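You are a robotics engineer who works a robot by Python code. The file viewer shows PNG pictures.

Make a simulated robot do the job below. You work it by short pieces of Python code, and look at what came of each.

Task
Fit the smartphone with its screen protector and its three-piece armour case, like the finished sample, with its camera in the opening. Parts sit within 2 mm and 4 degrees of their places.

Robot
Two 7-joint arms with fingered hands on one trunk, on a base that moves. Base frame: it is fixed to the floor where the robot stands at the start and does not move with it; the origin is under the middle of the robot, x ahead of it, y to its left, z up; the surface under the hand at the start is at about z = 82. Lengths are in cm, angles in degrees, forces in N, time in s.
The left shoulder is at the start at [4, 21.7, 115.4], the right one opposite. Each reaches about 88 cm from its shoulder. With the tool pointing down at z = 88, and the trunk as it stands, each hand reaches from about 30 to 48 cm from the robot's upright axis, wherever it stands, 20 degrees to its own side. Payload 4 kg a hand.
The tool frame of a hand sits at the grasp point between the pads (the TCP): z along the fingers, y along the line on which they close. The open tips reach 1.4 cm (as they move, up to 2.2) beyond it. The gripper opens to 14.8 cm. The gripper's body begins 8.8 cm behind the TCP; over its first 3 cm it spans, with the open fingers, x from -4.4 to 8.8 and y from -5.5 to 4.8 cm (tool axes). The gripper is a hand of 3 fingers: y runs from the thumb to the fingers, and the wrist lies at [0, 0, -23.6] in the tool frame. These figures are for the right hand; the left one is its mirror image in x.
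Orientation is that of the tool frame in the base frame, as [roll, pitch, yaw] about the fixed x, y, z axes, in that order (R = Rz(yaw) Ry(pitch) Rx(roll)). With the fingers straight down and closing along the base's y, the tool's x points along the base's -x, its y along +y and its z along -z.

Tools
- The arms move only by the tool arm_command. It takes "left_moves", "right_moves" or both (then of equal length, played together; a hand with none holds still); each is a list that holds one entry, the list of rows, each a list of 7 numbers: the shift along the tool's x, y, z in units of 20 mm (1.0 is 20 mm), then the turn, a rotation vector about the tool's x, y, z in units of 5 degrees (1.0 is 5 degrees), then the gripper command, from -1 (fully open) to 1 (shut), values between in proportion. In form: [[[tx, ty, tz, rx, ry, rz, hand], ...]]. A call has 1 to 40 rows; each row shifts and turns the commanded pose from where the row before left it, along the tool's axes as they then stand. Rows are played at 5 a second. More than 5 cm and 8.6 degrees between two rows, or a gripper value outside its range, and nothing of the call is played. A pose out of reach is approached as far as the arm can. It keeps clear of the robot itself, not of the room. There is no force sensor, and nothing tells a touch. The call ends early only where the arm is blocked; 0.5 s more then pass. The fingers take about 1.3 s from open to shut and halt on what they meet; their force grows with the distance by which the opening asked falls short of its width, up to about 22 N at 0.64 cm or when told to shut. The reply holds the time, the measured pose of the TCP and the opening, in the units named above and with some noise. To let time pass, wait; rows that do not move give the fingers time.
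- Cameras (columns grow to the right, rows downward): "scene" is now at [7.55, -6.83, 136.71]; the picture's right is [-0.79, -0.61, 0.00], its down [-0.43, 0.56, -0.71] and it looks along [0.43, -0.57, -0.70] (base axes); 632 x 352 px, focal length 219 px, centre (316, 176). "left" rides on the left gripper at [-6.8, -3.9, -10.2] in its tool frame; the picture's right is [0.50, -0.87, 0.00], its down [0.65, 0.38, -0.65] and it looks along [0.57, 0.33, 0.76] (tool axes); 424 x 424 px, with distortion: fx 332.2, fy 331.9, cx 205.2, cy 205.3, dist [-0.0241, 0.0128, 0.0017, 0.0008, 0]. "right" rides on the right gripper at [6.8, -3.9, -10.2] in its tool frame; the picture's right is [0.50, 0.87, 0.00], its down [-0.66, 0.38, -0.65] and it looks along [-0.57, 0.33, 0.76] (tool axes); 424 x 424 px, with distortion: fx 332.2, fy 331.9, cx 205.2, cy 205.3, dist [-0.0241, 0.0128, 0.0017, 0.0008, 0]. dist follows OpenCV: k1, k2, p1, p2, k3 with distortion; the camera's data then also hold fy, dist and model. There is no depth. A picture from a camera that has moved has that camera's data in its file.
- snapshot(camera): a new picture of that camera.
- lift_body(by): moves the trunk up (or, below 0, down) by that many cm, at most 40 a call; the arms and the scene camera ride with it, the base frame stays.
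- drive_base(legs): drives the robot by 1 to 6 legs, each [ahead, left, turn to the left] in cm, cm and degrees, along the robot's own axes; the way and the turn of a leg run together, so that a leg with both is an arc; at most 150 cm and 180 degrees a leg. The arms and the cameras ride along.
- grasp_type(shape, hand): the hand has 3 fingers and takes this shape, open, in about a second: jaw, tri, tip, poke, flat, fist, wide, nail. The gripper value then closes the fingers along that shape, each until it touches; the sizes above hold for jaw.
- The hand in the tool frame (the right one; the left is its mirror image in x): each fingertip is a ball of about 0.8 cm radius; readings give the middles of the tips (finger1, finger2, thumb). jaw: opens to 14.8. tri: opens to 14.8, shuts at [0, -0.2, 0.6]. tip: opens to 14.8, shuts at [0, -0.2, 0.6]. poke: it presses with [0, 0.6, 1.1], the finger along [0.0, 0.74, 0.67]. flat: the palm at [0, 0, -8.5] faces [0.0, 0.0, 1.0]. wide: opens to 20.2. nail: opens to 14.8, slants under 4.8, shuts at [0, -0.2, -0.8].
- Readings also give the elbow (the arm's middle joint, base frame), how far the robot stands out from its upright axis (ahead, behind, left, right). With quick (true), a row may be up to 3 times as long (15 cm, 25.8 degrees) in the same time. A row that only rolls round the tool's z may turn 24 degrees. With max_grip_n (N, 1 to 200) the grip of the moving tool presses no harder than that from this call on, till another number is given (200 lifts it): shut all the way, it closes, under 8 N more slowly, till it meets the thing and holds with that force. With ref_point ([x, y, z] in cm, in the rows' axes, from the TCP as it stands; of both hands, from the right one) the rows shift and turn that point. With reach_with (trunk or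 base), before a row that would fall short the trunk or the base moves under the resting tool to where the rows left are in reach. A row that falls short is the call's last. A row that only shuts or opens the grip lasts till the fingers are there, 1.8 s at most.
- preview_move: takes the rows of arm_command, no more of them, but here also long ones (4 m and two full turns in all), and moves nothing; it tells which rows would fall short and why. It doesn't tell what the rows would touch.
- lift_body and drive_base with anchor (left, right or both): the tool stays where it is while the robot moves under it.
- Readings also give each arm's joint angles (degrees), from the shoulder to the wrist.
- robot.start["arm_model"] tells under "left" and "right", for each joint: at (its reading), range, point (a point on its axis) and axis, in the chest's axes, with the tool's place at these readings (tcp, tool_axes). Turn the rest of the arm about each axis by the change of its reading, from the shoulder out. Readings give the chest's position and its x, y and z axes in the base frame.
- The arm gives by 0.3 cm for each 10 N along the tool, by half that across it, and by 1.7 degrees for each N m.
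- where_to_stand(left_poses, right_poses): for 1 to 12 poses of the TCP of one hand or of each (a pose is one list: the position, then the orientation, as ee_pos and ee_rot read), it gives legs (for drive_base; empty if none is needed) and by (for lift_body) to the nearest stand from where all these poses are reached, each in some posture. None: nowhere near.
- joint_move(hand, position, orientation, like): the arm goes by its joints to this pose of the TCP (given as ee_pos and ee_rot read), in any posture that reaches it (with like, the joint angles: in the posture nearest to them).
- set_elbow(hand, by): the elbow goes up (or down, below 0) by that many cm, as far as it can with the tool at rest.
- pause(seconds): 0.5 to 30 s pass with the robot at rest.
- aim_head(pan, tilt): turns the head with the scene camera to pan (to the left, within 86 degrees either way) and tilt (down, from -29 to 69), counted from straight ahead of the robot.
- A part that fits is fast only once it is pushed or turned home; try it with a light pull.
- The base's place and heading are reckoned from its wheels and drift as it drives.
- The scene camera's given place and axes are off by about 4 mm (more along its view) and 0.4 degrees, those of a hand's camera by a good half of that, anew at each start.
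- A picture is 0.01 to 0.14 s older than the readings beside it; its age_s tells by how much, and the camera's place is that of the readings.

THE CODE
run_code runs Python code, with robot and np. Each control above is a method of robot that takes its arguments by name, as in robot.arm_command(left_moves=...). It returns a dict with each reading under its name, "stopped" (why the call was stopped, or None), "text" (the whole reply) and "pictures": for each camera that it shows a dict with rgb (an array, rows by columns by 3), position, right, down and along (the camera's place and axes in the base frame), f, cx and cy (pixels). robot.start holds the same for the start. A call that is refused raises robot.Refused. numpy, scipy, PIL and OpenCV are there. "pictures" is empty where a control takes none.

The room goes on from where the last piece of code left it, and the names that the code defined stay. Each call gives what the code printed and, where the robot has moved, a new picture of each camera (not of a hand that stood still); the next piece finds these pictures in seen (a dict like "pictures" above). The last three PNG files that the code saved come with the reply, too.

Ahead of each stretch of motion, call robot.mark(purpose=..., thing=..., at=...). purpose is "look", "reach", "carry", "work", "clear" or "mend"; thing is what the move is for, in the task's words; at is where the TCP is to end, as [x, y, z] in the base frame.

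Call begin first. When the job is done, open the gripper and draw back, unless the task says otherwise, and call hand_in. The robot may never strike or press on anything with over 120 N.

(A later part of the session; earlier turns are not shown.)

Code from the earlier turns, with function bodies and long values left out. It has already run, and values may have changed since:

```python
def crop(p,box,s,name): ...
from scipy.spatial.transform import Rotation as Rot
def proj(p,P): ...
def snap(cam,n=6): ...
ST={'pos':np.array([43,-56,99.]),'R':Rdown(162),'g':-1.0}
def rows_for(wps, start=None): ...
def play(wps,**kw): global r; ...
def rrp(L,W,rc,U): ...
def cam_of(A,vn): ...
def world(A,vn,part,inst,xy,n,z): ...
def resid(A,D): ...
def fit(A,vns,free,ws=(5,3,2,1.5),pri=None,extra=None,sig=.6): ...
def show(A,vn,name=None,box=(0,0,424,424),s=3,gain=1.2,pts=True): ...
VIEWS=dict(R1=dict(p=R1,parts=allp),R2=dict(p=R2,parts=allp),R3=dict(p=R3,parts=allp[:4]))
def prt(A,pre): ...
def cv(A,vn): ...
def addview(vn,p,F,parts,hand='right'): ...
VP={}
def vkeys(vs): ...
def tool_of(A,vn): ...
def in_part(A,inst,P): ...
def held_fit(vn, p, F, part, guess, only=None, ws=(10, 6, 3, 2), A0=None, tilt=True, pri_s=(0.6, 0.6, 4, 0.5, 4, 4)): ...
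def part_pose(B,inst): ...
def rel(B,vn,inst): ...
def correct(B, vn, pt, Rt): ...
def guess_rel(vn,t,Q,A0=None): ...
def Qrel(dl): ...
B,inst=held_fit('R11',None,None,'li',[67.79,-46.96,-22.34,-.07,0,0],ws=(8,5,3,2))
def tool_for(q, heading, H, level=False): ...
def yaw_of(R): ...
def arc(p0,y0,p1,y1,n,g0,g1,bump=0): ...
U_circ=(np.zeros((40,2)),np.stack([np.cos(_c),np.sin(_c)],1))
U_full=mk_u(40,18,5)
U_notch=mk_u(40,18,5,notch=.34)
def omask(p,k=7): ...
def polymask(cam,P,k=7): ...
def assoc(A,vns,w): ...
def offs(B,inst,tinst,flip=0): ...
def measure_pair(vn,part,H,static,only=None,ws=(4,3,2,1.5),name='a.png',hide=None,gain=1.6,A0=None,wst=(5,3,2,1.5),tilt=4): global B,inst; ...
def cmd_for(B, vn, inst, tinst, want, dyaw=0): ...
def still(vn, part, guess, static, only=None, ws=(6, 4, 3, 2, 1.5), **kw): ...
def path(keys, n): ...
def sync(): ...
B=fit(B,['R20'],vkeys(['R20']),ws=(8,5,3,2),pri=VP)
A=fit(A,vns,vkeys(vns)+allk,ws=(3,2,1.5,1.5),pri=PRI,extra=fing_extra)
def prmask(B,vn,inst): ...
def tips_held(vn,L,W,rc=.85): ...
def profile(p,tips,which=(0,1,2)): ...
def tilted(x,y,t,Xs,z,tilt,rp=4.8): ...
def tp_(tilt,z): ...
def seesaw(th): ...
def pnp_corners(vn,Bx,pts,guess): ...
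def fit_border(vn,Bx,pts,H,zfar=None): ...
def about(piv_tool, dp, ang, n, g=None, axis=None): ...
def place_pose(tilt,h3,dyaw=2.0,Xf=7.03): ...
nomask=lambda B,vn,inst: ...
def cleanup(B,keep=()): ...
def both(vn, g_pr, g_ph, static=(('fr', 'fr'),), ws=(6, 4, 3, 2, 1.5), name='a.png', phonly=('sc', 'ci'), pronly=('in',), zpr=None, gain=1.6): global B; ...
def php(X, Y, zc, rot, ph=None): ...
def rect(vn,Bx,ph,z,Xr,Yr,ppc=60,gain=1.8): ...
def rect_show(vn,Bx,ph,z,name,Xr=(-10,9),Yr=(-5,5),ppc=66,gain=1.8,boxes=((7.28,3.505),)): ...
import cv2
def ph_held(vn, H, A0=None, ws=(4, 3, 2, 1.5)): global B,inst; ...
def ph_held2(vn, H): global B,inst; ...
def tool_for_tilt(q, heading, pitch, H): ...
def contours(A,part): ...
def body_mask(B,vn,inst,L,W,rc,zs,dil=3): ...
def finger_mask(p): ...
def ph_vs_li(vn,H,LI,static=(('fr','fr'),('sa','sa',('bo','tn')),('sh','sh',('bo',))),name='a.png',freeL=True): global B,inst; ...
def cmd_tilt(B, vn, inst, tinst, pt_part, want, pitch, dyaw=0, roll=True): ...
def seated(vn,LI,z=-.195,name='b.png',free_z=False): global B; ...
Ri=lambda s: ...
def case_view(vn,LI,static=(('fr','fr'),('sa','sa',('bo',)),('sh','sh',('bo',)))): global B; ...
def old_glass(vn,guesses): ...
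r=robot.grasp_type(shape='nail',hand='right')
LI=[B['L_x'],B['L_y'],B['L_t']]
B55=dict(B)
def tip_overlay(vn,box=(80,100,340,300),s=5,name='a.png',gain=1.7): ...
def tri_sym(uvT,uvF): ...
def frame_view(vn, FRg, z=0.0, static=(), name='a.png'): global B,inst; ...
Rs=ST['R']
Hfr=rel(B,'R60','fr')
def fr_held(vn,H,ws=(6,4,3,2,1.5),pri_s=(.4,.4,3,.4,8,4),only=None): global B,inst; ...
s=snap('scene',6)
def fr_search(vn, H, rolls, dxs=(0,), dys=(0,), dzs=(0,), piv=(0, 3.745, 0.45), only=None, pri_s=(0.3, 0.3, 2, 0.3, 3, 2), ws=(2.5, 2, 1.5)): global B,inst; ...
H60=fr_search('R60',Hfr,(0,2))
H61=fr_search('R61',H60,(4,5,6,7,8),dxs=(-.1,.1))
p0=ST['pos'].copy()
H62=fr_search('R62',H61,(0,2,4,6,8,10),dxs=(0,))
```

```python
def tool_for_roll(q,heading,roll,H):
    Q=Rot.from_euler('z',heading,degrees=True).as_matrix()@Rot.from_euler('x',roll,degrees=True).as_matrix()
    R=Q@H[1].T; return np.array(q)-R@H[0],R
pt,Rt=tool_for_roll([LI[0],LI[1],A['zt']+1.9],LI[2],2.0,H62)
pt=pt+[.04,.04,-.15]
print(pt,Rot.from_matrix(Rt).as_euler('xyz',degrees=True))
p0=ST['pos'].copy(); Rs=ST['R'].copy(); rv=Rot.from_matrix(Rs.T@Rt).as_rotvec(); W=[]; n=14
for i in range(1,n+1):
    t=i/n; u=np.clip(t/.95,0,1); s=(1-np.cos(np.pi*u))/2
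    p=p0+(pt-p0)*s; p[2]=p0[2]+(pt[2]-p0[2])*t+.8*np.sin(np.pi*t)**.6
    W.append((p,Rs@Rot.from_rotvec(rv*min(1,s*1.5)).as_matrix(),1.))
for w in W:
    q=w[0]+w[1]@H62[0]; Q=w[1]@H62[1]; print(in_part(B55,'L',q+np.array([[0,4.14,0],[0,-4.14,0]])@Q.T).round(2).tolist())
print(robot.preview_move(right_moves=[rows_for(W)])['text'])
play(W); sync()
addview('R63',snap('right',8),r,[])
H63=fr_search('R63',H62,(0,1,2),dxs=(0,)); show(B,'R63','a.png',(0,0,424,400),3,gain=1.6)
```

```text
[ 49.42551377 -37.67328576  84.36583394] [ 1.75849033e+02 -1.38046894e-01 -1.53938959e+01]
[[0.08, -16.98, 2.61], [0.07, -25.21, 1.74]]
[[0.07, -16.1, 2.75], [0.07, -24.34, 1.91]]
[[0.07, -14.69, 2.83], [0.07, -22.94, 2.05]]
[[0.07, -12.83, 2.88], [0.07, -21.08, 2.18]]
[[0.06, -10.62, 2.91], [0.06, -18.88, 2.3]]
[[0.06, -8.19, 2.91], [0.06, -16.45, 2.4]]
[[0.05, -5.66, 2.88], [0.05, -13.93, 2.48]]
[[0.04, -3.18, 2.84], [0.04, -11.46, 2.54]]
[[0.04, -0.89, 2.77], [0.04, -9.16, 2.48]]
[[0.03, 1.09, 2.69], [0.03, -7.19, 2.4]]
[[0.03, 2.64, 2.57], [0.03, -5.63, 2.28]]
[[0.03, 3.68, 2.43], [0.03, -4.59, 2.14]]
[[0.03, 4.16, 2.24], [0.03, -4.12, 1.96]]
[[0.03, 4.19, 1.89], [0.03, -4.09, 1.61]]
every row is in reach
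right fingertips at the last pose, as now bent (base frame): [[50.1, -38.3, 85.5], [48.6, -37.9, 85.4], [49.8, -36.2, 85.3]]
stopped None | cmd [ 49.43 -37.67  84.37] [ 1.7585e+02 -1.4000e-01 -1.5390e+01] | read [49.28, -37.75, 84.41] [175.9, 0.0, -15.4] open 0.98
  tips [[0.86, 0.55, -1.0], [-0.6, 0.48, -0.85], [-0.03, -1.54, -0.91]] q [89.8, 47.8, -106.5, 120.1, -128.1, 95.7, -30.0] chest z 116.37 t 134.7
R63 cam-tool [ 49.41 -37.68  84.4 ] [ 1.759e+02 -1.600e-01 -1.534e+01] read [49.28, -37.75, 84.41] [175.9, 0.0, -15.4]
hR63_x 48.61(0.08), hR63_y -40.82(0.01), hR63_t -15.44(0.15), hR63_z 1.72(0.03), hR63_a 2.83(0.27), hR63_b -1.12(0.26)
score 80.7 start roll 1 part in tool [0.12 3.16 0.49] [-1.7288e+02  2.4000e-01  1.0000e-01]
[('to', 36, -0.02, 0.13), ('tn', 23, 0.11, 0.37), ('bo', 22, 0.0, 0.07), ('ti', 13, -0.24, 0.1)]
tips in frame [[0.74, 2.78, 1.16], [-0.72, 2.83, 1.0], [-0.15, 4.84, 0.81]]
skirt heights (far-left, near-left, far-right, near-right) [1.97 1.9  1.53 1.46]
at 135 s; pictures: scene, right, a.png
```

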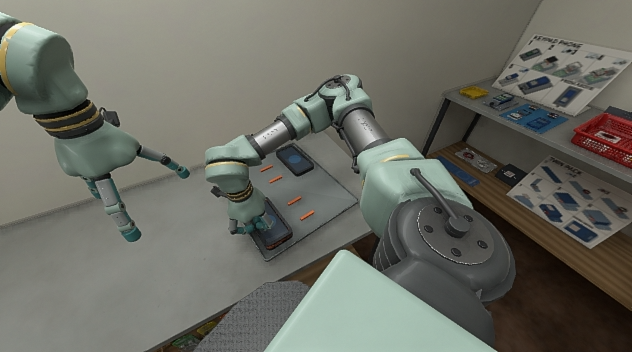

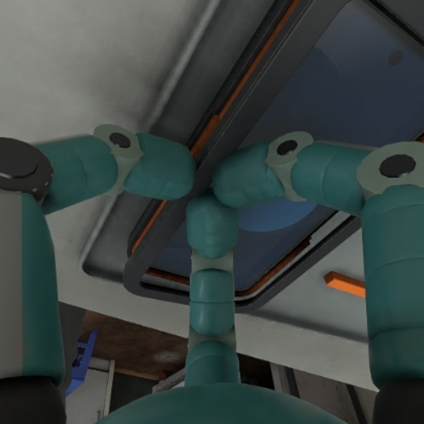

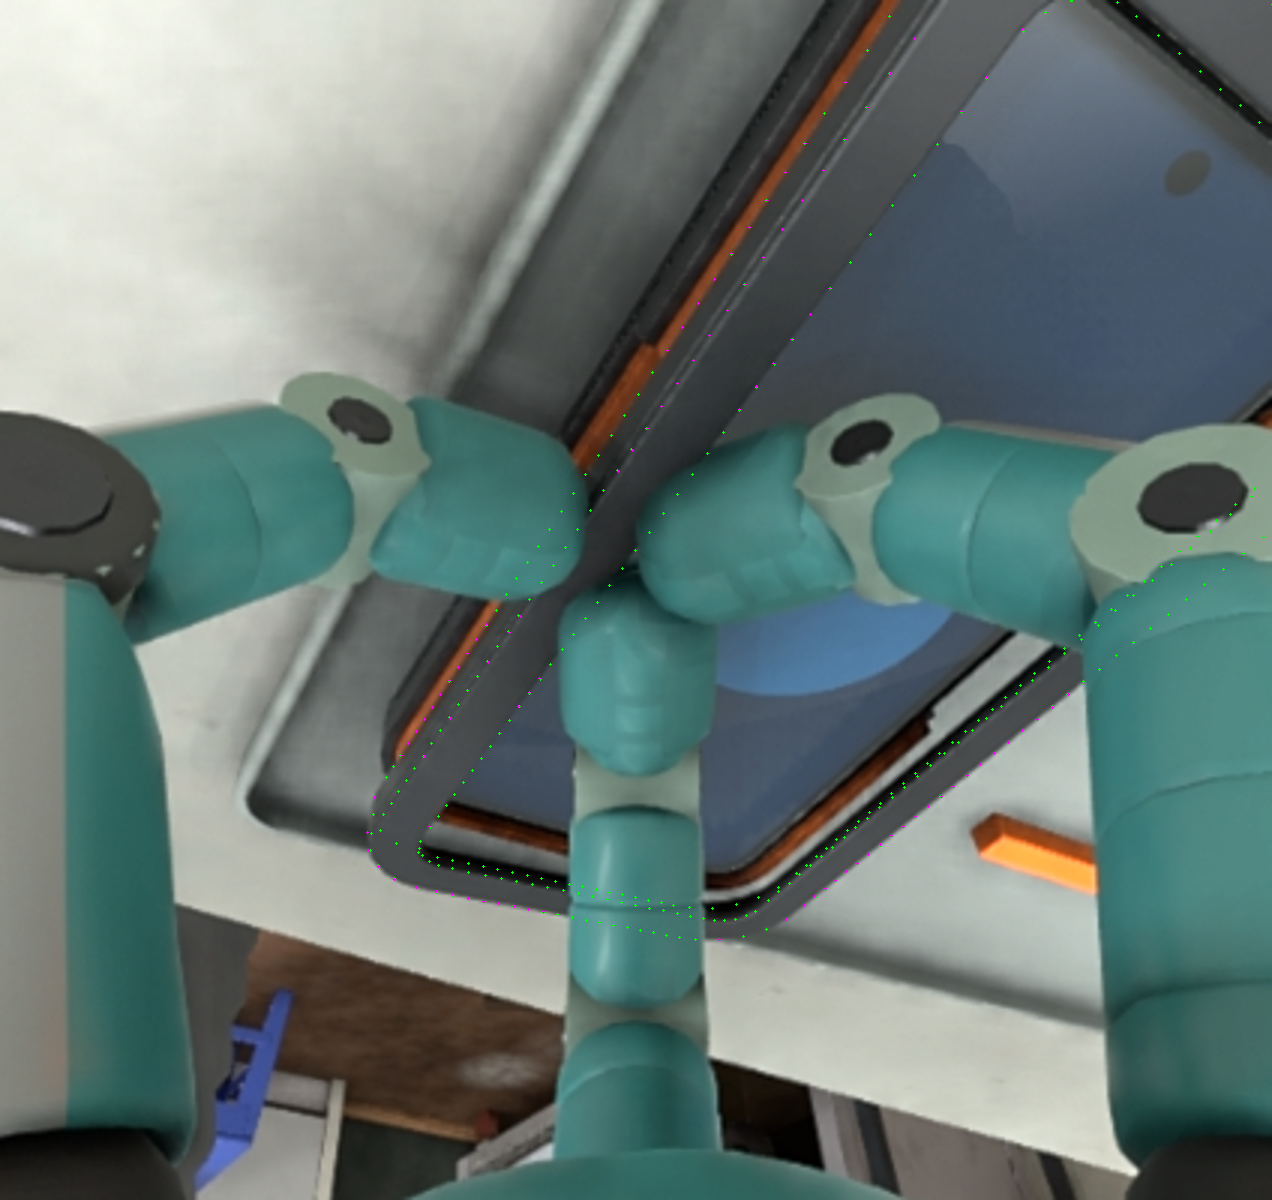

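```python
_cont3=contours
CS=dict(dx=6.4,dy=0.,dr=.24,px=.02,py=-.025,pz=1.235,gx=.08,gy=.015,gz=1.41)
def contours(A,part):
    if part!='cs': return _cont3(A,part)
    g=lambda k:A.get('cs_'+k,CS.get(k)); out=[]; l=lambda k:A['li_'+k]
    def add(name,L,W,rc,U,z,ch,kind,vis,thr,off=(0,0)):
        xy,n=rrp(L,W,rc,U); out.append((name,xy+off,n,z,ch,kind,vis,thr))
    add('dot',2*g('dr'),2*g('dr'),g('dr'),U_circ[::2],g('pz'),'B','rise',0,4,(g('dx'),g('dy')))
    add('ci',2*A['ph_c'],2*A['ph_c'],A['ph_c'],U_circ,g('pz'),'B','fall',0,6,(A['ph_cx']+g('px'),g('py')))
    add('ti',l('L')-2*l('w'),l('W')-2*l('w'),l('r')-l('w'),U_notch,l('h')+.2,'RB','rise',0,6)
    add('to',l('L'),l('W'),l('r'),U_notch,l('h')+.2,'RB','fall',-1,6)
    add('tn',l('L'),l('W'),l('r'),U_notch,l('h')+.2,'R','fall',2,4)
    add('bo',A['sh_L'],A['sh_W'],A['sh_r'],U_full,0,'Y','rise',2,3,(g('sx') or 0,g('sy') or 0))
    return out
Bx=dict(B55); Bx.update(C_x=LI[0],C_y=LI[1],C_t=LI[2],C_z=0.,cs_sx=0.001,cs_sy=0.001)
for k,v in CS.items(): Bx['cs_'+k]=v
VIEWS['R55']['parts']=[('cs','C')]; VIEWS['R55']['hide']={'cs':finger_mask(VIEWS['R55']['p'])}
fr_=['cs_dx','cs_dy','cs_dr','cs_px','cs_py','cs_sx','cs_sy']
Bx=fit(Bx,['R55'],fr_,ws=(4,3,2,1.5),pri={k:(Bx[k],.2) for k in fr_}); prt(Bx,'cs_')
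print([(e[4],len(x),round(float(np.mean(x)),2),round(float(np.std(x)),2)) for e,x in zip(Bx['_D'],resid(Bx,Bx['_D']))])
for k in fr_: CS[k[3:]]=float(Bx[k])
def frame_mask(B,vn,inst,dil=2):
    cam=cam_of(B,vn); m=np.zeros((424,424),np.uint8)
    xo,no=rrp(A['fr_L'],A['fr_W'],A['fr_r'],U_full); xi,ni=rrp(A['fr_Li'],A['fr_Wi'],A['fr_ri'],U_full)
    S=[world(B,vn,'',inst,xo,no,0)[0],world(B,vn,'',inst,xo,no,.684)[0],world(B,vn,'',inst,xi,ni,.684)[0],world(B,vn,'',inst,xi,ni,.48)[0]]
    ang=np.argsort(np.arctan2(xo[:,1],xo[:,0])); S=[np.clip(proj(cam,s[ang]),-2000,2000) for s in S]
    for i in range(len(ang)):
        pts=np.vstack([s[[i,(i+1)%len(ang)]] for s in S]); cv2.fillConvexPoly(m,cv2.convexHull(np.round(pts).astype(np.int32)),1)
    return cv2.dilate(m,np.ones((2*dil+1,2*dil+1),np.uint8))>0
def fr_vs_case(vn,H,LI,name='a.png',rolls=(0,),search=True):
    global B,inst
    H=fr_search(vn,H,rolls); V=VIEWS[vn]; Dh=B['_D']
    V['hide']['cs']=frame_mask(B,vn,inst)|finger_mask(V['p']); V['parts']=[('cs','L')]
    B.update(L_x=LI[0],L_y=LI[1],L_t=LI[2],L_z=0.)
    pri=dict(VP); pri.update(L_x=(LI[0],.1),L_y=(LI[1],.1),L_t=(LI[2],.15))
    B=fit(B,[vn],vkeys([vn])+['L_x','L_y','L_t'],ws=(5,4,3,2,1.5),pri=pri); prt(B,vn+'_'); prt(B,'L_')
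    print([(e[4],len(x),round(float(np.mean(x)),2),round(float(np.std(x)),2)) for e,x in zip(B['_D'],resid(B,B['_D']))])
    for k,v in zip('xytzab',guess_rel(vn,*H,A0=B)): B[inst+'_'+k]=v
    V['parts']+=[('fr',inst)]; B['_D']=B['_D']+Dh
    offs(B,inst,'L'); q,Q=part_pose(B,inst)
    print('skirt corners in case frame',in_part(B,'L',q+np.array([[7.7,3.925,0],[-7.7,3.925,0],[7.7,-3.925,0],[-7.7,-3.925,0]])@Q.T).round(2).tolist())
    p,R=tool_of(B,vn); print('tips',in_part(B,'L',p+np.array(V['F']['right_fingertips'])@R.T).round(2).tolist(),'true-cmd',(p-ST['pos']).round(2))
    if name: show(B,vn,name,(0,0,424,400),3,gain=1.8)
    return H
H63=fr_vs_case('R63',H63,LI)
```

```text
Traceback (most recent call last):
  File "code39", line 13, in assoc
    for ci,(name,xy,n,z,ch,kind,vis,thr) in enumerate(contours(A,part)):
                                                      ~~~~~~~~^^^^^^^^
  File "code107", line 8, in contours
    add('dot',2*g('dr'),2*g('dr'),g('dr'),U_circ[::2],g('pz'),'B','rise',0,4,(g('dx'),g('dy')))
    ~~~^^^^^^^^^^^^^^^^^^^^^^^^^^^^^^^^^^^^^^^^^^^^^^^^^^^^^^^^^^^^^^^^^^^^^^^^^^^^^^^^^^^^^^^^
  File "code107", line 7, in add
    xy,n=rrp(L,W,rc,U); out.append((name,xy+off,n,z,ch,kind,vis,thr))
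         ~~~^^^^^^^^^^
  File "code17", line 29, in rrp
    s,n=U; return s*np.array([L/2-rc,W/2-rc])+rc*n,n
    ^^^
ValueError: not enough values to unpack (expected 2, got 1)
at 135 s; pictures: none, as the robot has not moved
```

```python
U_c2=(U_circ[0][::2],U_circ[1][::2])
def contours(A,part):
    if part!='cs': return _cont3(A,part)
    g=lambda k:A.get('cs_'+k,CS.get(k,0.)); out=[]; l=lambda k:A['li_'+k]
    def add(name,L,W,rc,U,z,ch,kind,vis,thr,off=(0,0)):
        xy,n=rrp(L,W,rc,U); out.append((name,xy+off,n,z,ch,kind,vis,thr))
    add('dot',2*g('dr'),2*g('dr'),g('dr'),U_c2,g('pz'),'B','rise',0,4,(g('dx'),g('dy')))
    add('ci',2*A['ph_c'],2*A['ph_c'],A['ph_c'],U_circ,g('pz'),'B','fall',0,6,(A['ph_cx']+g('px'),g('py')))
    add('ti',l('L')-2*l('w'),l('W')-2*l('w'),l('r')-l('w'),U_notch,l('h')+.2,'RB','rise',0,6)
    add('to',l('L'),l('W'),l('r'),U_notch,l('h')+.2,'RB','fall',-1,6)
    add('tn',l('L'),l('W'),l('r'),U_notch,l('h')+.2,'R','fall',2,4)
    add('bo',A['sh_L'],A['sh_W'],A['sh_r'],U_full,0,'Y','rise',2,3,(g('sx'),g('sy')))
    return out
Bx=dict(B55); Bx.update(C_x=LI[0],C_y=LI[1],C_t=LI[2],C_z=0.,cs_sx=0.001,cs_sy=0.001)
for k,v in CS.items(): Bx['cs_'+k]=v
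VIEWS['R55']['parts']=[('cs','C')]; VIEWS['R55']['hide']={'cs':finger_mask(VIEWS['R55']['p'])}
fr_=['cs_dx','cs_dy','cs_dr','cs_px','cs_py','cs_sx','cs_sy']
Bx=fit(Bx,['R55'],fr_,ws=(4,3,2,1.5),pri={k:(Bx[k],.2) for k in fr_}); prt(Bx,'cs_')
print([(e[4],len(x),round(float(np.mean(x)),2),round(float(np.std(x)),2)) for e,x in zip(Bx['_D'],resid(Bx,Bx['_D']))])
for k in fr_: CS[k[3:]]=float(Bx[k])
def frame_mask(B,vn,inst,dil=2):
    cam=cam_of(B,vn); m=np.zeros((424,424),np.uint8)
    xo,no=rrp(A['fr_L'],A['fr_W'],A['fr_r'],U_full); xi,ni=rrp(A['fr_Li'],A['fr_Wi'],A['fr_ri'],U_full)
    S=[world(B,vn,'',inst,xo,no,0)[0],world(B,vn,'',inst,xo,no,.684)[0],world(B,vn,'',inst,xi,ni,.684)[0],world(B,vn,'',inst,xi,ni,.48)[0]]
    ang=np.argsort(np.arctan2(xo[:,1],xo[:,0])); S=[np.clip(proj(cam,s[ang]),-2000,2000) for s in S]
    for i in range(len(ang)):
        pts=np.vstack([s[[i,(i+1)%len(ang)]] for s in S]); cv2.fillConvexPoly(m,cv2.convexHull(np.round(pts).astype(np.int32)),1)
    return cv2.dilate(m,np.ones((2*dil+1,2*dil+1),np.uint8))>0
def fr_vs_case(vn,H,LI,name='a.png',rolls=(0,)):
    global B,inst
    H=fr_search(vn,H,rolls); V=VIEWS[vn]; Dh=B['_D']
    V['hide']['cs']=frame_mask(B,vn,inst)|finger_mask(V['p']); V['parts']=[('cs','L')]
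    B.update(L_x=LI[0],L_y=LI[1],L_t=LI[2],L_z=0.)
    pri=dict(VP); pri.update(L_x=(LI[0],.1),L_y=(LI[1],.1),L_t=(LI[2],.15))
    B=fit(B,[vn],vkeys([vn])+['L_x','L_y','L_t'],ws=(5,4,3,2,1.5),pri=pri); prt(B,vn+'_'); prt(B,'L_')
    print([(e[4],len(x),round(float(np.mean(x)),2),round(float(np.std(x)),2)) for e,x in zip(B['_D'],resid(B,B['_D']))])
    for k,v in zip('xytzab',guess_rel(vn,*H,A0=B)): B[inst+'_'+k]=v
    V['parts']+=[('fr',inst)]; B['_D']=B['_D']+Dh
    offs(B,inst,'L'); q,Q=part_pose(B,inst)
    print('skirt corners in case frame',in_part(B,'L',q+np.array([[7.7,3.925,0],[-7.7,3.925,0],[7.7,-3.925,0],[-7.7,-3.925,0]])@Q.T).round(2).tolist())
    p,R=tool_of(B,vn); print('tips',in_part(B,'L',p+np.array(V['F']['right_fingertips'])@R.T).round(2).tolist(),'true-cmd',(p-ST['pos']).round(2))
    if name: show(B,vn,name,(0,0,424,400),3,gain=1.8)
    return H
H63=fr_vs_case('R63',H63,LI)
```

```text
cs_sx 0.00(0.20), cs_sy 0.00(0.20), cs_dx 6.49(0.01), cs_dy -0.03(0.01), cs_dr 0.23(0.01), cs_px 0.02(0.01), cs_py -0.02(0.01), cs_pz 1.24(0.00), cs_gx 0.08(0.00), cs_gy 0.01(0.00), cs_gz 1.41(0.00)
[('dot', 20, 0.01, 0.08), ('ci', 39, 0.01, 0.16), ('ti', 88, 0.28, 0.17), ('to', 70, -0.06, 0.09)]
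hR63_x 48.67(0.04), hR63_y -40.83(0.01), hR63_t -15.51(0.12), hR63_z 1.73(0.03), hR63_a 3.00(0.15), hR63_b -1.01(0.23)
score 80.1 start roll 0 part in tool [0.17 3.15 0.48] [-1.7274e+02  8.0000e-02  1.5000e-01]
[('to', 36, -0.03, 0.16), ('tn', 23, 0.09, 0.37), ('bo', 23, -0.02, 0.3), ('ti', 14, -0.25, 0.06)]
tips in frame [[0.68, 2.77, 1.14], [-0.78, 2.82, 0.98], [-0.21, 4.83, 0.79]]
skirt heights (far-left, near-left, far-right, near-right) [1.98 1.94 1.52 1.48]
R63_0 -0.03(0.06), R63_1 -0.02(0.06), R63_2 0.12(0.02), R63_3 -0.07(0.08), R63_4 0.04(0.08), R63_5 -0.03(0.08)
L_x 48.63(0.06), L_y -40.89(0.06), L_t -15.55(0.09), L_z 0.00(0.00)
[('dot', 20, -0.27, 0.47), ('ci', 10, -0.36, 0.41), ('ti', 3, 0.36, 0.78), ('to', 23, -0.01, 0.45), ('bo', 26, 0.16, 0.13)]
held in target frame [0.037 0.082 1.852] dyaw 0.04 | rise along X 0.23, along Y 3.08 deg
skirt corners in case frame [[7.73, 4.01, 2.09], [-7.67, 4.0, 2.03], [7.74, -3.83, 1.67], [-7.66, -3.84, 1.61]]
tips [[0.71, 2.79, 3.14], [-0.75, 2.84, 2.98], [-0.18, 4.86, 2.9]] true-cmd [-0.06 -0.03  0.16]
at 135 s; pictures: a.png
```

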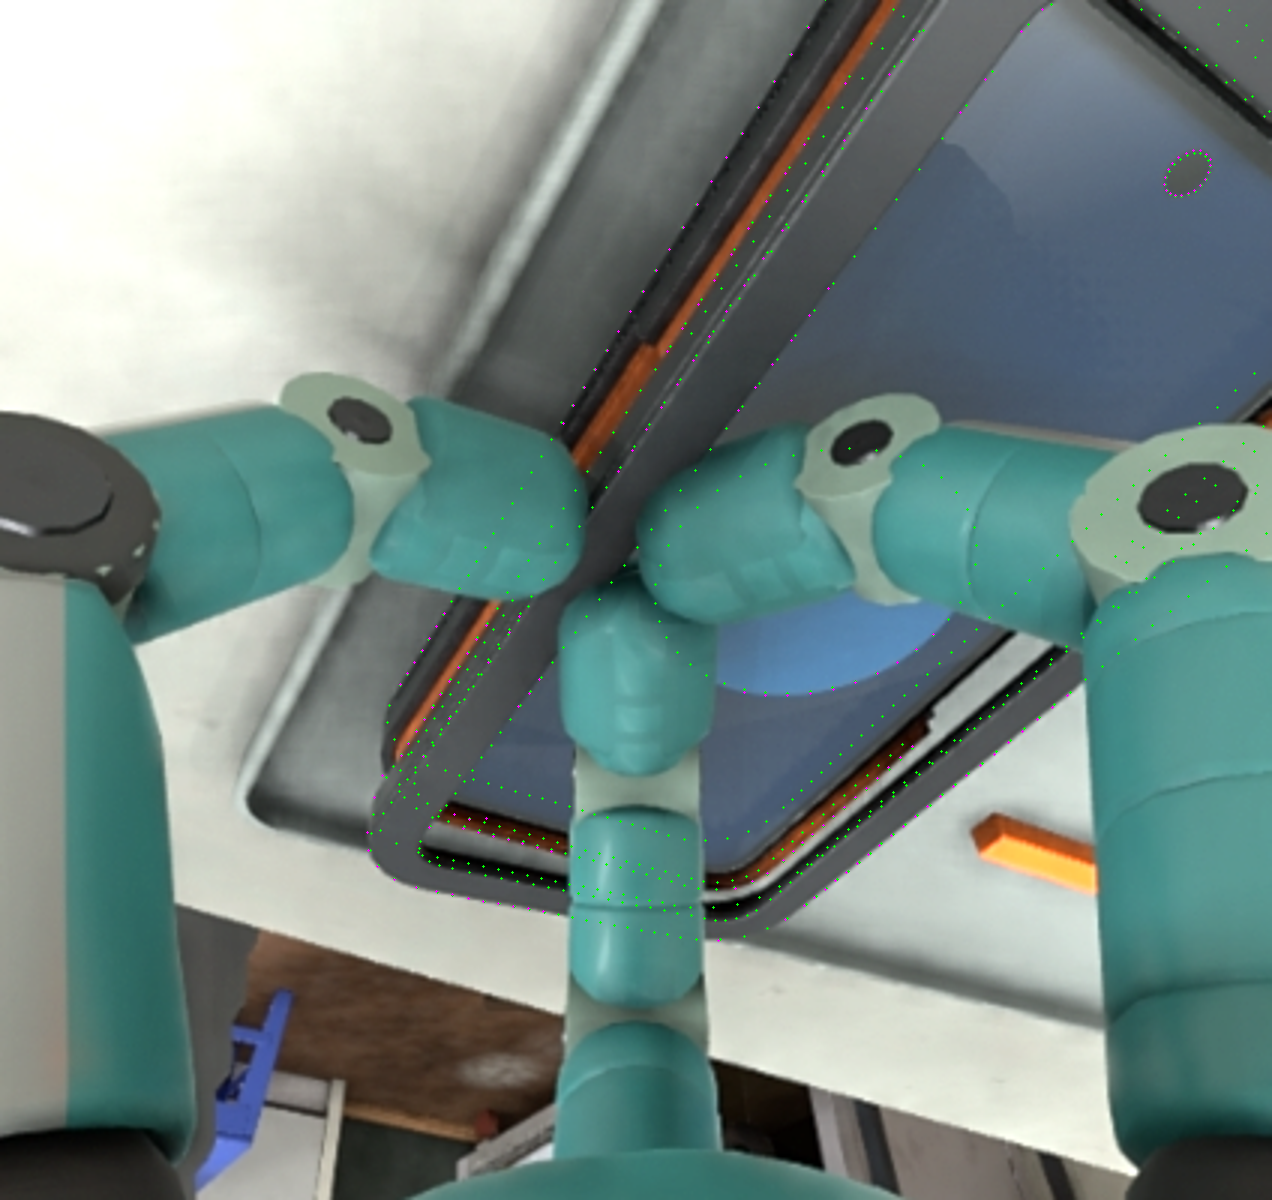

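```python
CS.update(sx=-.05,sy=-.04)
H63=fr_vs_case('R63',H63,LI,name=None)
def cmd_roll(B,vn,inst,tinst,pt_part,want,roll,dyaw=0,pitch=None):
    q,Q=part_pose(B,inst); p,R=tool_of(B,vn); t=np.radians(B[tinst+'_t'])
    goal=np.array([B[tinst+'_x']+want[0]*np.cos(t)-want[1]*np.sin(t),B[tinst+'_y']+want[0]*np.sin(t)+want[1]*np.cos(t),B['zt']+want[2]])
    Qn=Rot.from_euler('z',B[tinst+'_t']+dyaw,degrees=True).as_matrix()@Rot.from_euler('x',roll,degrees=True).as_matrix()
    Z=Qn@Q.T; c=q+Q@np.array(pt_part)
    return ST['pos']+(goal+Z@(p-c)-p),Z@ST['R']
pt,Rt=cmd_roll(B,'R63',inst,'L',(0,-3.925,0),(0,-3.96,1.15),2.8)
print(pt-ST['pos'],Rot.from_matrix(Rt).as_euler('xyz',degrees=True))
p0=ST['pos'].copy(); d=pt-p0
play([(p0+d*[1,1,.1],Rt,1.),(p0+d*[1,1,.35],Rt,1.),(p0+d*[1,1,.7],Rt,1.),(pt,Rt,1.)]); sync()
addview('R64',snap('right',8),r,[])
H64=fr_vs_case('R64',H63,LI,rolls=(0,-1.5,-3))
```

```text
hR63_x 48.60(0.08), hR63_y -40.82(0.01), hR63_t -15.44(0.15), hR63_z 1.71(0.03), hR63_a 2.80(0.27), hR63_b -1.13(0.27)
score 80.5 start roll 0 part in tool [0.11 3.16 0.5 ] [-1.729e+02  2.600e-01  9.000e-02]
[('to', 36, -0.02, 0.12), ('tn', 21, 0.19, 0.19), ('bo', 21, 0.0, 0.08), ('ti', 15, -0.22, 0.11)]
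tips in frame [[0.75, 2.78, 1.16], [-0.71, 2.83, 1.01], [-0.14, 4.84, 0.81]]
skirt heights (far-left, near-left, far-right, near-right) [1.97 1.89 1.54 1.46]
R63_0 -0.04(0.06), R63_1 -0.03(0.06), R63_2 0.07(0.02), R63_3 -0.03(0.08), R63_4 0.08(0.07), R63_5 -0.02(0.08)
L_x 48.64(0.06), L_y -40.85(0.06), L_t -15.56(0.09), L_z 0.00(0.00)
[('dot', 20, -0.24, 0.2), ('ci', 10, -0.24, 0.24), ('ti', 1, 0.35, 0.0), ('to', 23, 0.1, 0.21), ('bo', 25, 0.07, 0.07)]
held in target frame [-0.031  0.017  1.793] dyaw 0.13 | rise along X 0.35, along Y 2.95 deg
skirt corners in case frame [[7.66, 3.95, 2.04], [-7.74, 3.92, 1.95], [7.68, -3.89, 1.64], [-7.72, -3.92, 1.54]]
tips [[0.71, 2.73, 3.1], [-0.75, 2.79, 2.94], [-0.19, 4.81, 2.86]] true-cmd [-0.07 -0.05  0.11]
[ 0.02290339 -0.06410418 -0.45965205] [175.69387877   0.22088075 -15.51476547]
stopped None | cmd [ 49.45 -37.74  83.91] [175.69   0.22 -15.51] | read [49.47, -37.83, 83.95] [175.5, 0.4, -15.8] open 0.98
  tips [[0.86, 0.55, -1.0], [-0.6, 0.48, -0.85], [-0.03, -1.54, -0.91]] q [89.3, 47.4, -106.7, 119.2, -128.0, 95.6, -30.0] chest z 116.37 t 135.8
R64 cam-tool [ 49.33 -37.73  84.06] [175.47   0.23 -15.8 ] read [49.47, -37.83, 83.95] [175.5, 0.4, -15.8]
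hR64_x 48.57(0.02), hR64_y -40.90(0.02), hR64_t -15.61(0.16), hR64_z 1.40(0.03), hR64_a 1.21(0.13), hR64_b -0.17(0.29)
score 64.6 start roll -3 part in tool [0.05 3.2  0.44] [-1.7427e+02  1.7000e-01 -1.8000e-01]
[('to', 34, -0.01, 0.14), ('tn', 27, 0.09, 0.13), ('bo', 4, -0.2, 0.25), ('ti', 11, -0.26, 0.22)]
tips in frame [[0.82, 2.78, 1.16], [-0.64, 2.84, 1.01], [-0.06, 4.85, 0.87]]
skirt heights (far-left, near-left, far-right, near-right) [1.47 1.51 1.29 1.33]
R64_0 0.11(0.06), R64_1 -0.03(0.06), R64_2 -0.05(0.02), R64_3 0.05(0.09), R64_4 0.06(0.08), R64_5 -0.00(0.08)
L_x 48.62(0.06), L_y -40.89(0.06), L_t -15.53(0.09), L_z 0.00(0.00)
[('dot', 20, -0.27, 0.13), ('ci', 11, -0.08, 0.2), ('to', 2, 0.77, 0.05), ('bo', 28, 0.02, 0.09)]
held in target frame [-0.029  0.006  1.407] dyaw -0.09 | rise along X -0.15, along Y 1.23 deg
skirt corners in case frame [[7.68, 3.92, 1.47], [-7.72, 3.94, 1.51], [7.66, -3.93, 1.3], [-7.74, -3.91, 1.34]]
tips [[0.8, 2.76, 2.63], [-0.66, 2.82, 2.48], [-0.08, 4.84, 2.38]] true-cmd [-0.02 -0.02  0.1 ]
at 136 s; pictures: scene, right, a.png
```

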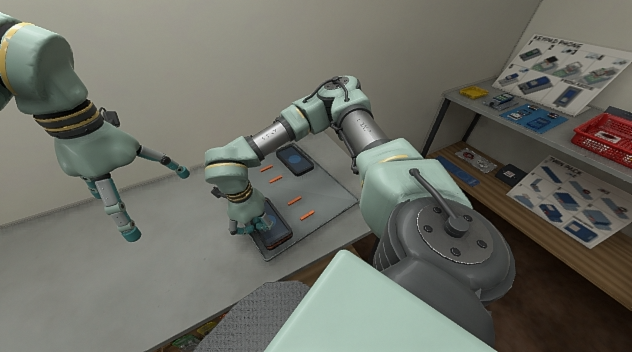

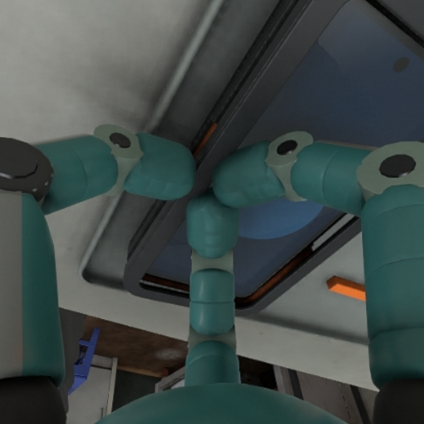

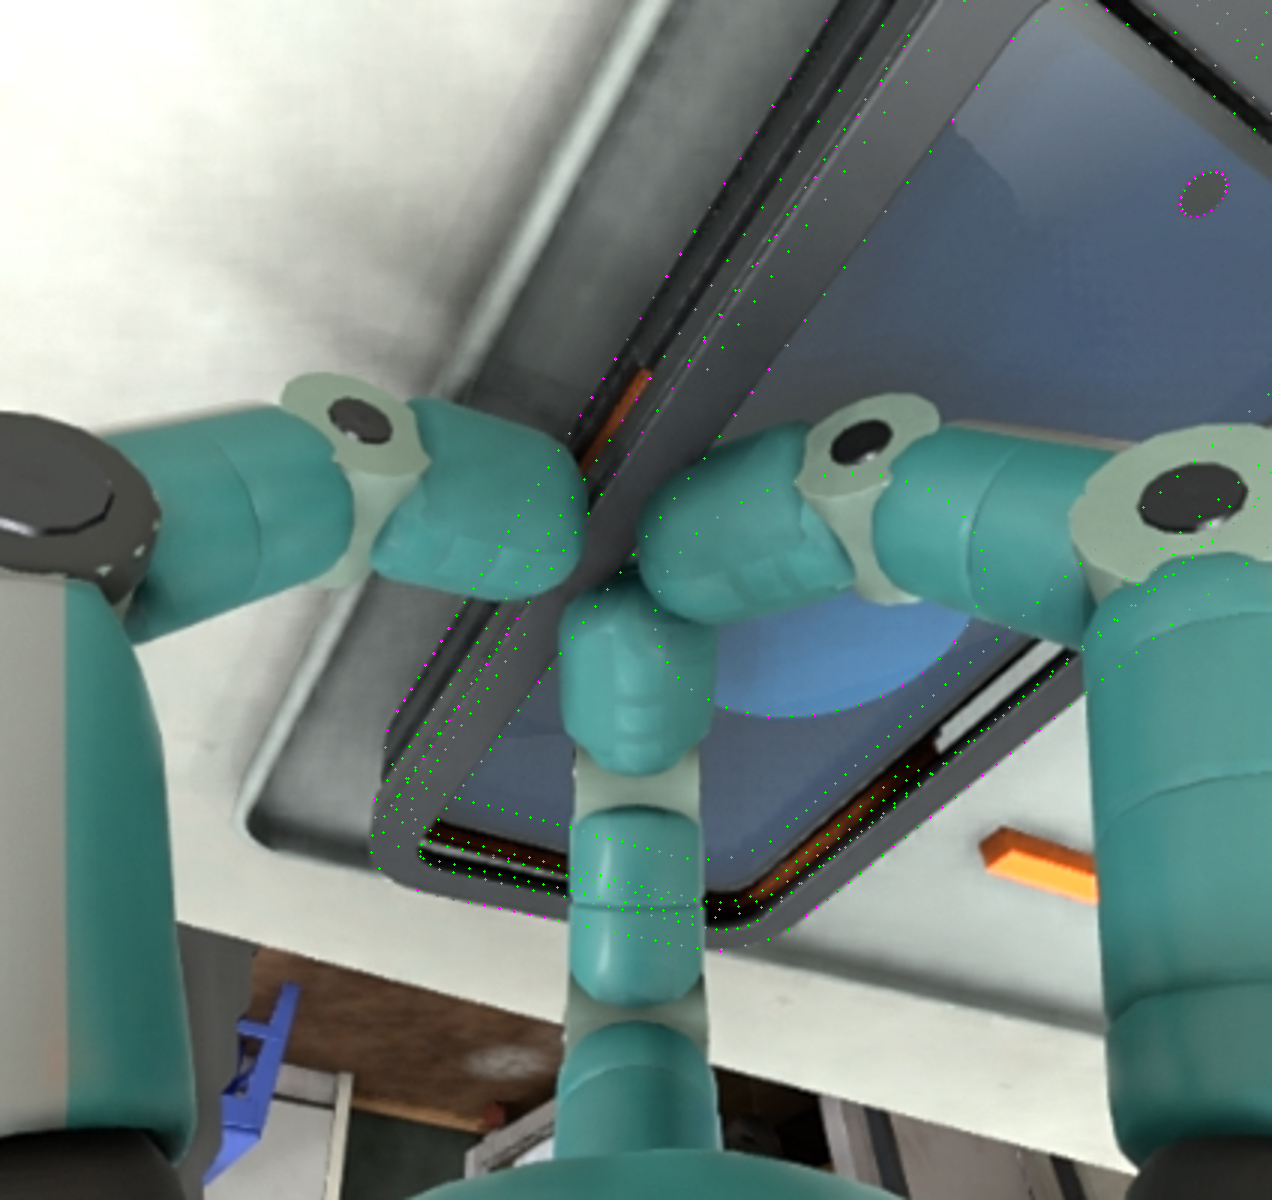

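```python
B64=dict(B); inst64=inst; Lp=[B['L_x'],B['L_y'],B['L_t']]
for vn,nm in (('R64','a.png'),):
    I=np.clip(VIEWS[vn]['p']['rgb'].astype(float)*3.0,0,255).astype(np.uint8)
    crop(I,(250,0,424,130),7,'a.png'); crop(I,(115,200,375,325),5,'b.png')
s=snap('scene',10); crop(np.clip(s['rgb']*1.8,0,255).astype(np.uint8),(225,185,305,260),14,'c.png')
```

```text
at 136 s; pictures: a.png, b.png, c.png
```

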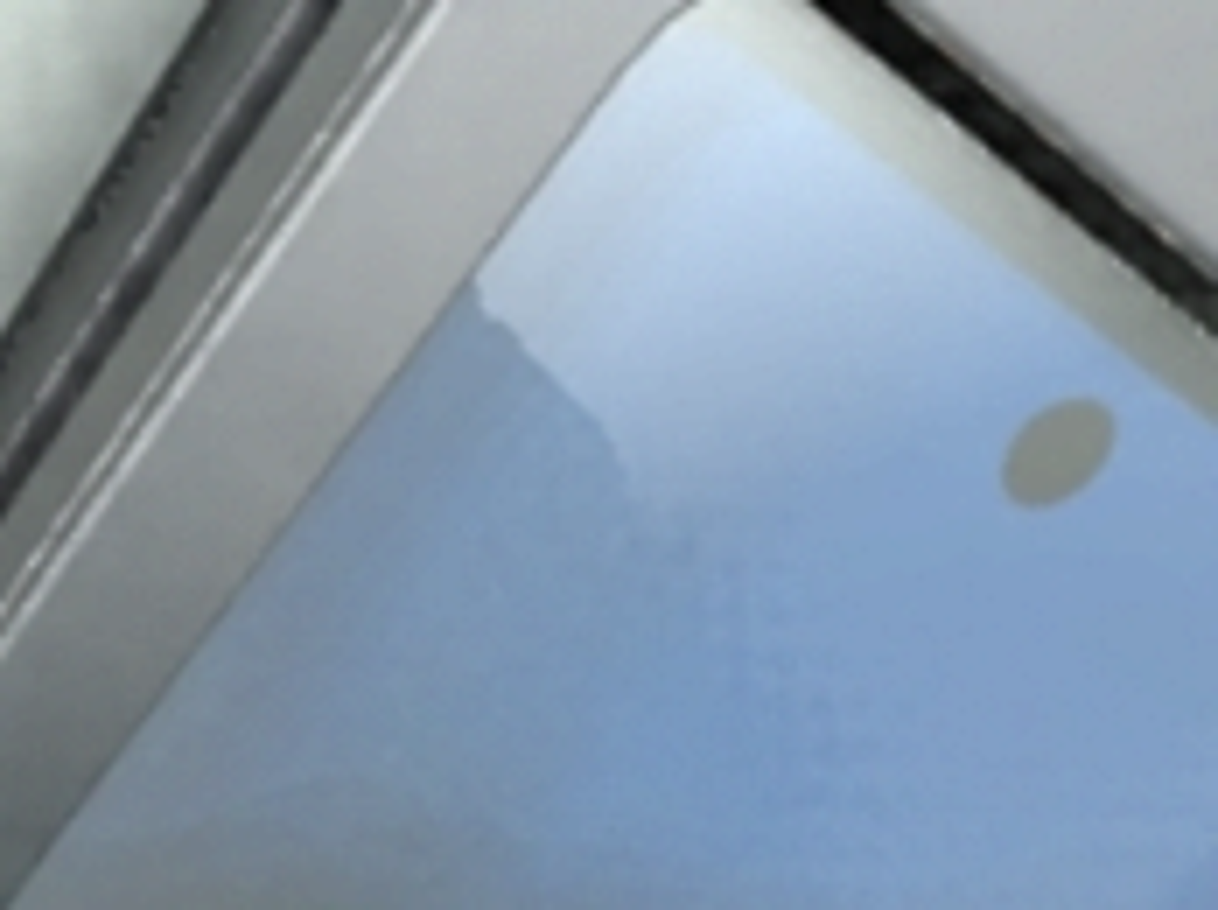

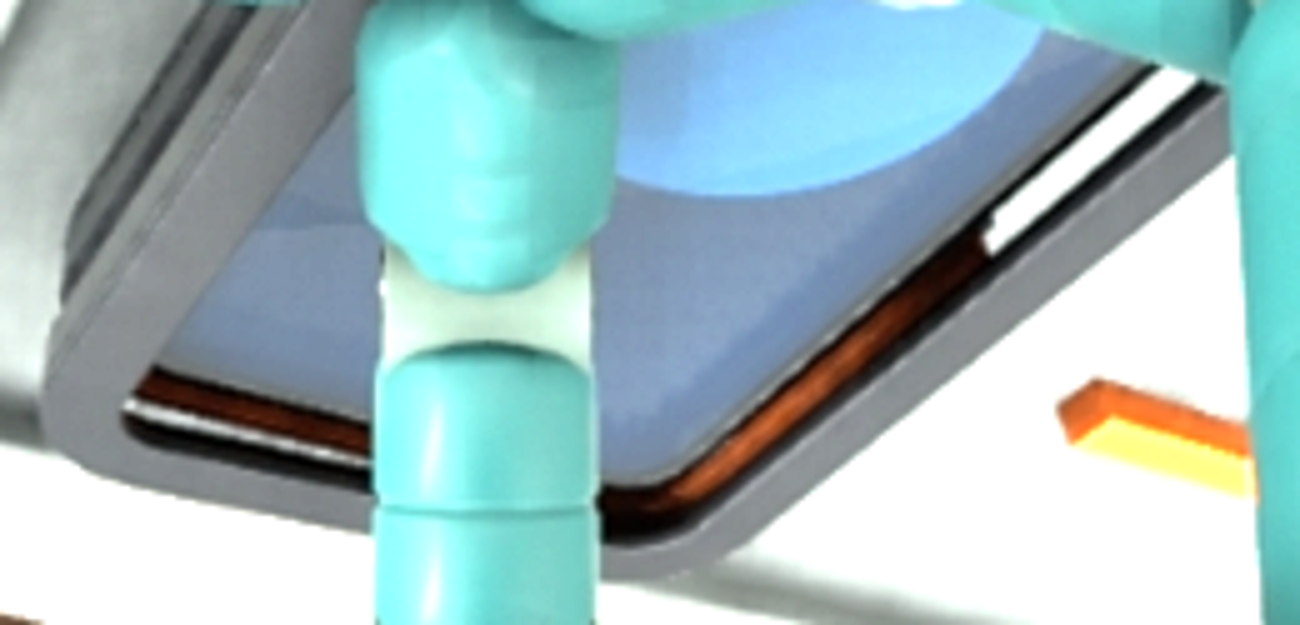

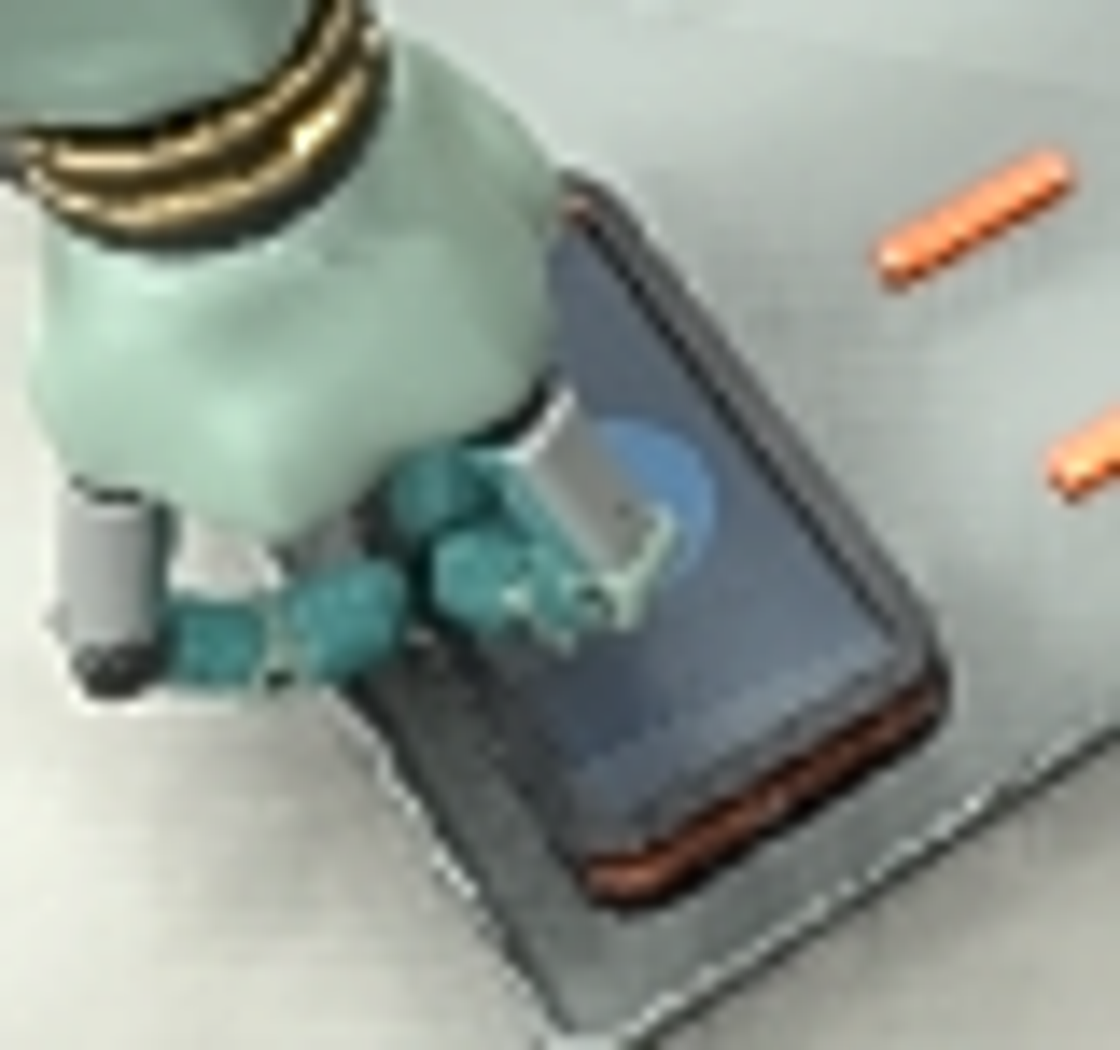

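```python
_cont4=contours
def contours(A,part):
    out=_cont4(A,part)
    if part=='fr' and FAR[0]:
        y=np.linspace(-.5,2.6,14); xy=np.c_[np.full(14,A['fr_Li']/2),y]; n=np.tile([1.,0],(14,1))
        out=out+[('fe',xy,n,A['fr_h'],'Y',FAR[0],0,3)]
    return out
FAR=['fall']
H62b=fr_search('R62',H62,(0,),ws=(4,3,2,1.5))
FAR=['rise']
def far_gap(vn,B,inst):
    # X of the frame's far inner edge, read off the picture at the frame's top plane, in the case frame
    q,Q=part_pose(B,inst); cam=cam_of(B,vn); out=[]
    for Y in(0.2,.8,1.4,2.0):
        X=np.arange(6.7,7.7,.01); P=q+np.c_[X,np.full(len(X),Y),np.full(len(X),.684)]@Q.T
        uv=proj(cam,P).astype(np.float32); ok=(uv[:,0]<423)&(uv[:,1]>0)
        v=cv2.remap(VIEWS[vn]['p']['rgb'].astype(np.float32).mean(2),uv[None,:,0],uv[None,:,1],cv2.INTER_CUBIC)[0]
        g=np.gradient(v)*ok; g[np.where(ok)[0][-3:]]=0; i=np.argmax(g); j=np.argmin(g)
        out.append((Y,round(X[i],2),round(float(in_part(B,'L',P[i])[0,0]),2),round(X[j],2)))
    print(out)
far_gap('R64',B64,inst64)
Hs=(H64[0]+H64[1]@[.13,0,0],H64[1])
H64b=fr_vs_case('R64',Hs,LI,rolls=(0,))
```

```text
hR62_x 42.94(0.01), hR62_y -61.39(0.01), hR62_t -15.44(0.10), hR62_z 1.96(0.02), hR62_a 6.22(0.09), hR62_b -1.42(0.22)
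score 104.3 start roll 0 part in tool [0.17 3.17 0.41] [-1.7376e+02 -2.0000e-01  1.6000e-01]
[('to', 36, -0.02, 0.12), ('tn', 20, 0.15, 0.09), ('bo', 31, 0.06, 0.1), ('ti', 28, -0.21, 0.15), ('fe', 7, -0.02, 0.07)]
tips in frame [[0.68, 2.76, 1.12], [-0.92, 2.84, 1.0], [-0.22, 4.82, 0.8]]
skirt heights (far-left, near-left, far-right, near-right) [2.39 2.45 1.47 1.53]
[(0.2, np.float64(6.81), 6.78, np.float64(6.84)), (0.8, np.float64(7.28), 7.25, np.float64(7.14)), (1.4, np.float64(7.28), 7.26, np.float64(7.14)), (2.0, np.float64(7.28), 7.26, np.float64(7.15))]
hR64_x 48.69(0.01), hR64_y -40.90(0.02), hR64_t -15.75(0.17), hR64_z 1.44(0.03), hR64_a 1.59(0.12), hR64_b -0.05(0.31)
score 64.0 start roll 0 part in tool [0.17 3.17 0.39] [-1.7394e+02 -6.0000e-02 -6.0000e-02]
[('to', 33, -0.03, 0.2), ('tn', 24, 0.09, 0.12), ('bo', 3, 0.0, 0.3), ('ti', 10, -0.35, 0.14), ('fe', 7, -0.01, 0.08)]
tips in frame [[0.69, 2.75, 1.11], [-0.77, 2.81, 0.95], [-0.2, 4.82, 0.8]]
skirt heights (far-left, near-left, far-right, near-right) [1.51 1.6  1.29 1.37]
R64_0 0.11(0.06), R64_1 -0.03(0.06), R64_2 -0.05(0.02), R64_3 0.05(0.09), R64_4 0.06(0.08), R64_5 -0.01(0.08)
L_x 48.62(0.06), L_y -40.89(0.06), L_t -15.52(0.09), L_z 0.00(0.00)
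[('dot', 20, -0.26, 0.14), ('ci', 11, -0.09, 0.2), ('to', 2, 0.75, 0.05), ('bo', 28, 0.02, 0.09)]
held in target frame [0.092 0.039 1.448] dyaw -0.23 | rise along X -0.36, along Y 1.56 deg
skirt corners in case frame [[7.81, 3.93, 1.51], [-7.59, 3.99, 1.6], [7.78, -3.91, 1.29], [-7.62, -3.85, 1.39]]
tips [[0.8, 2.76, 2.63], [-0.66, 2.82, 2.48], [-0.08, 4.84, 2.38]] true-cmd [-0.02 -0.02  0.1 ]
at 136 s; pictures: a.png
```

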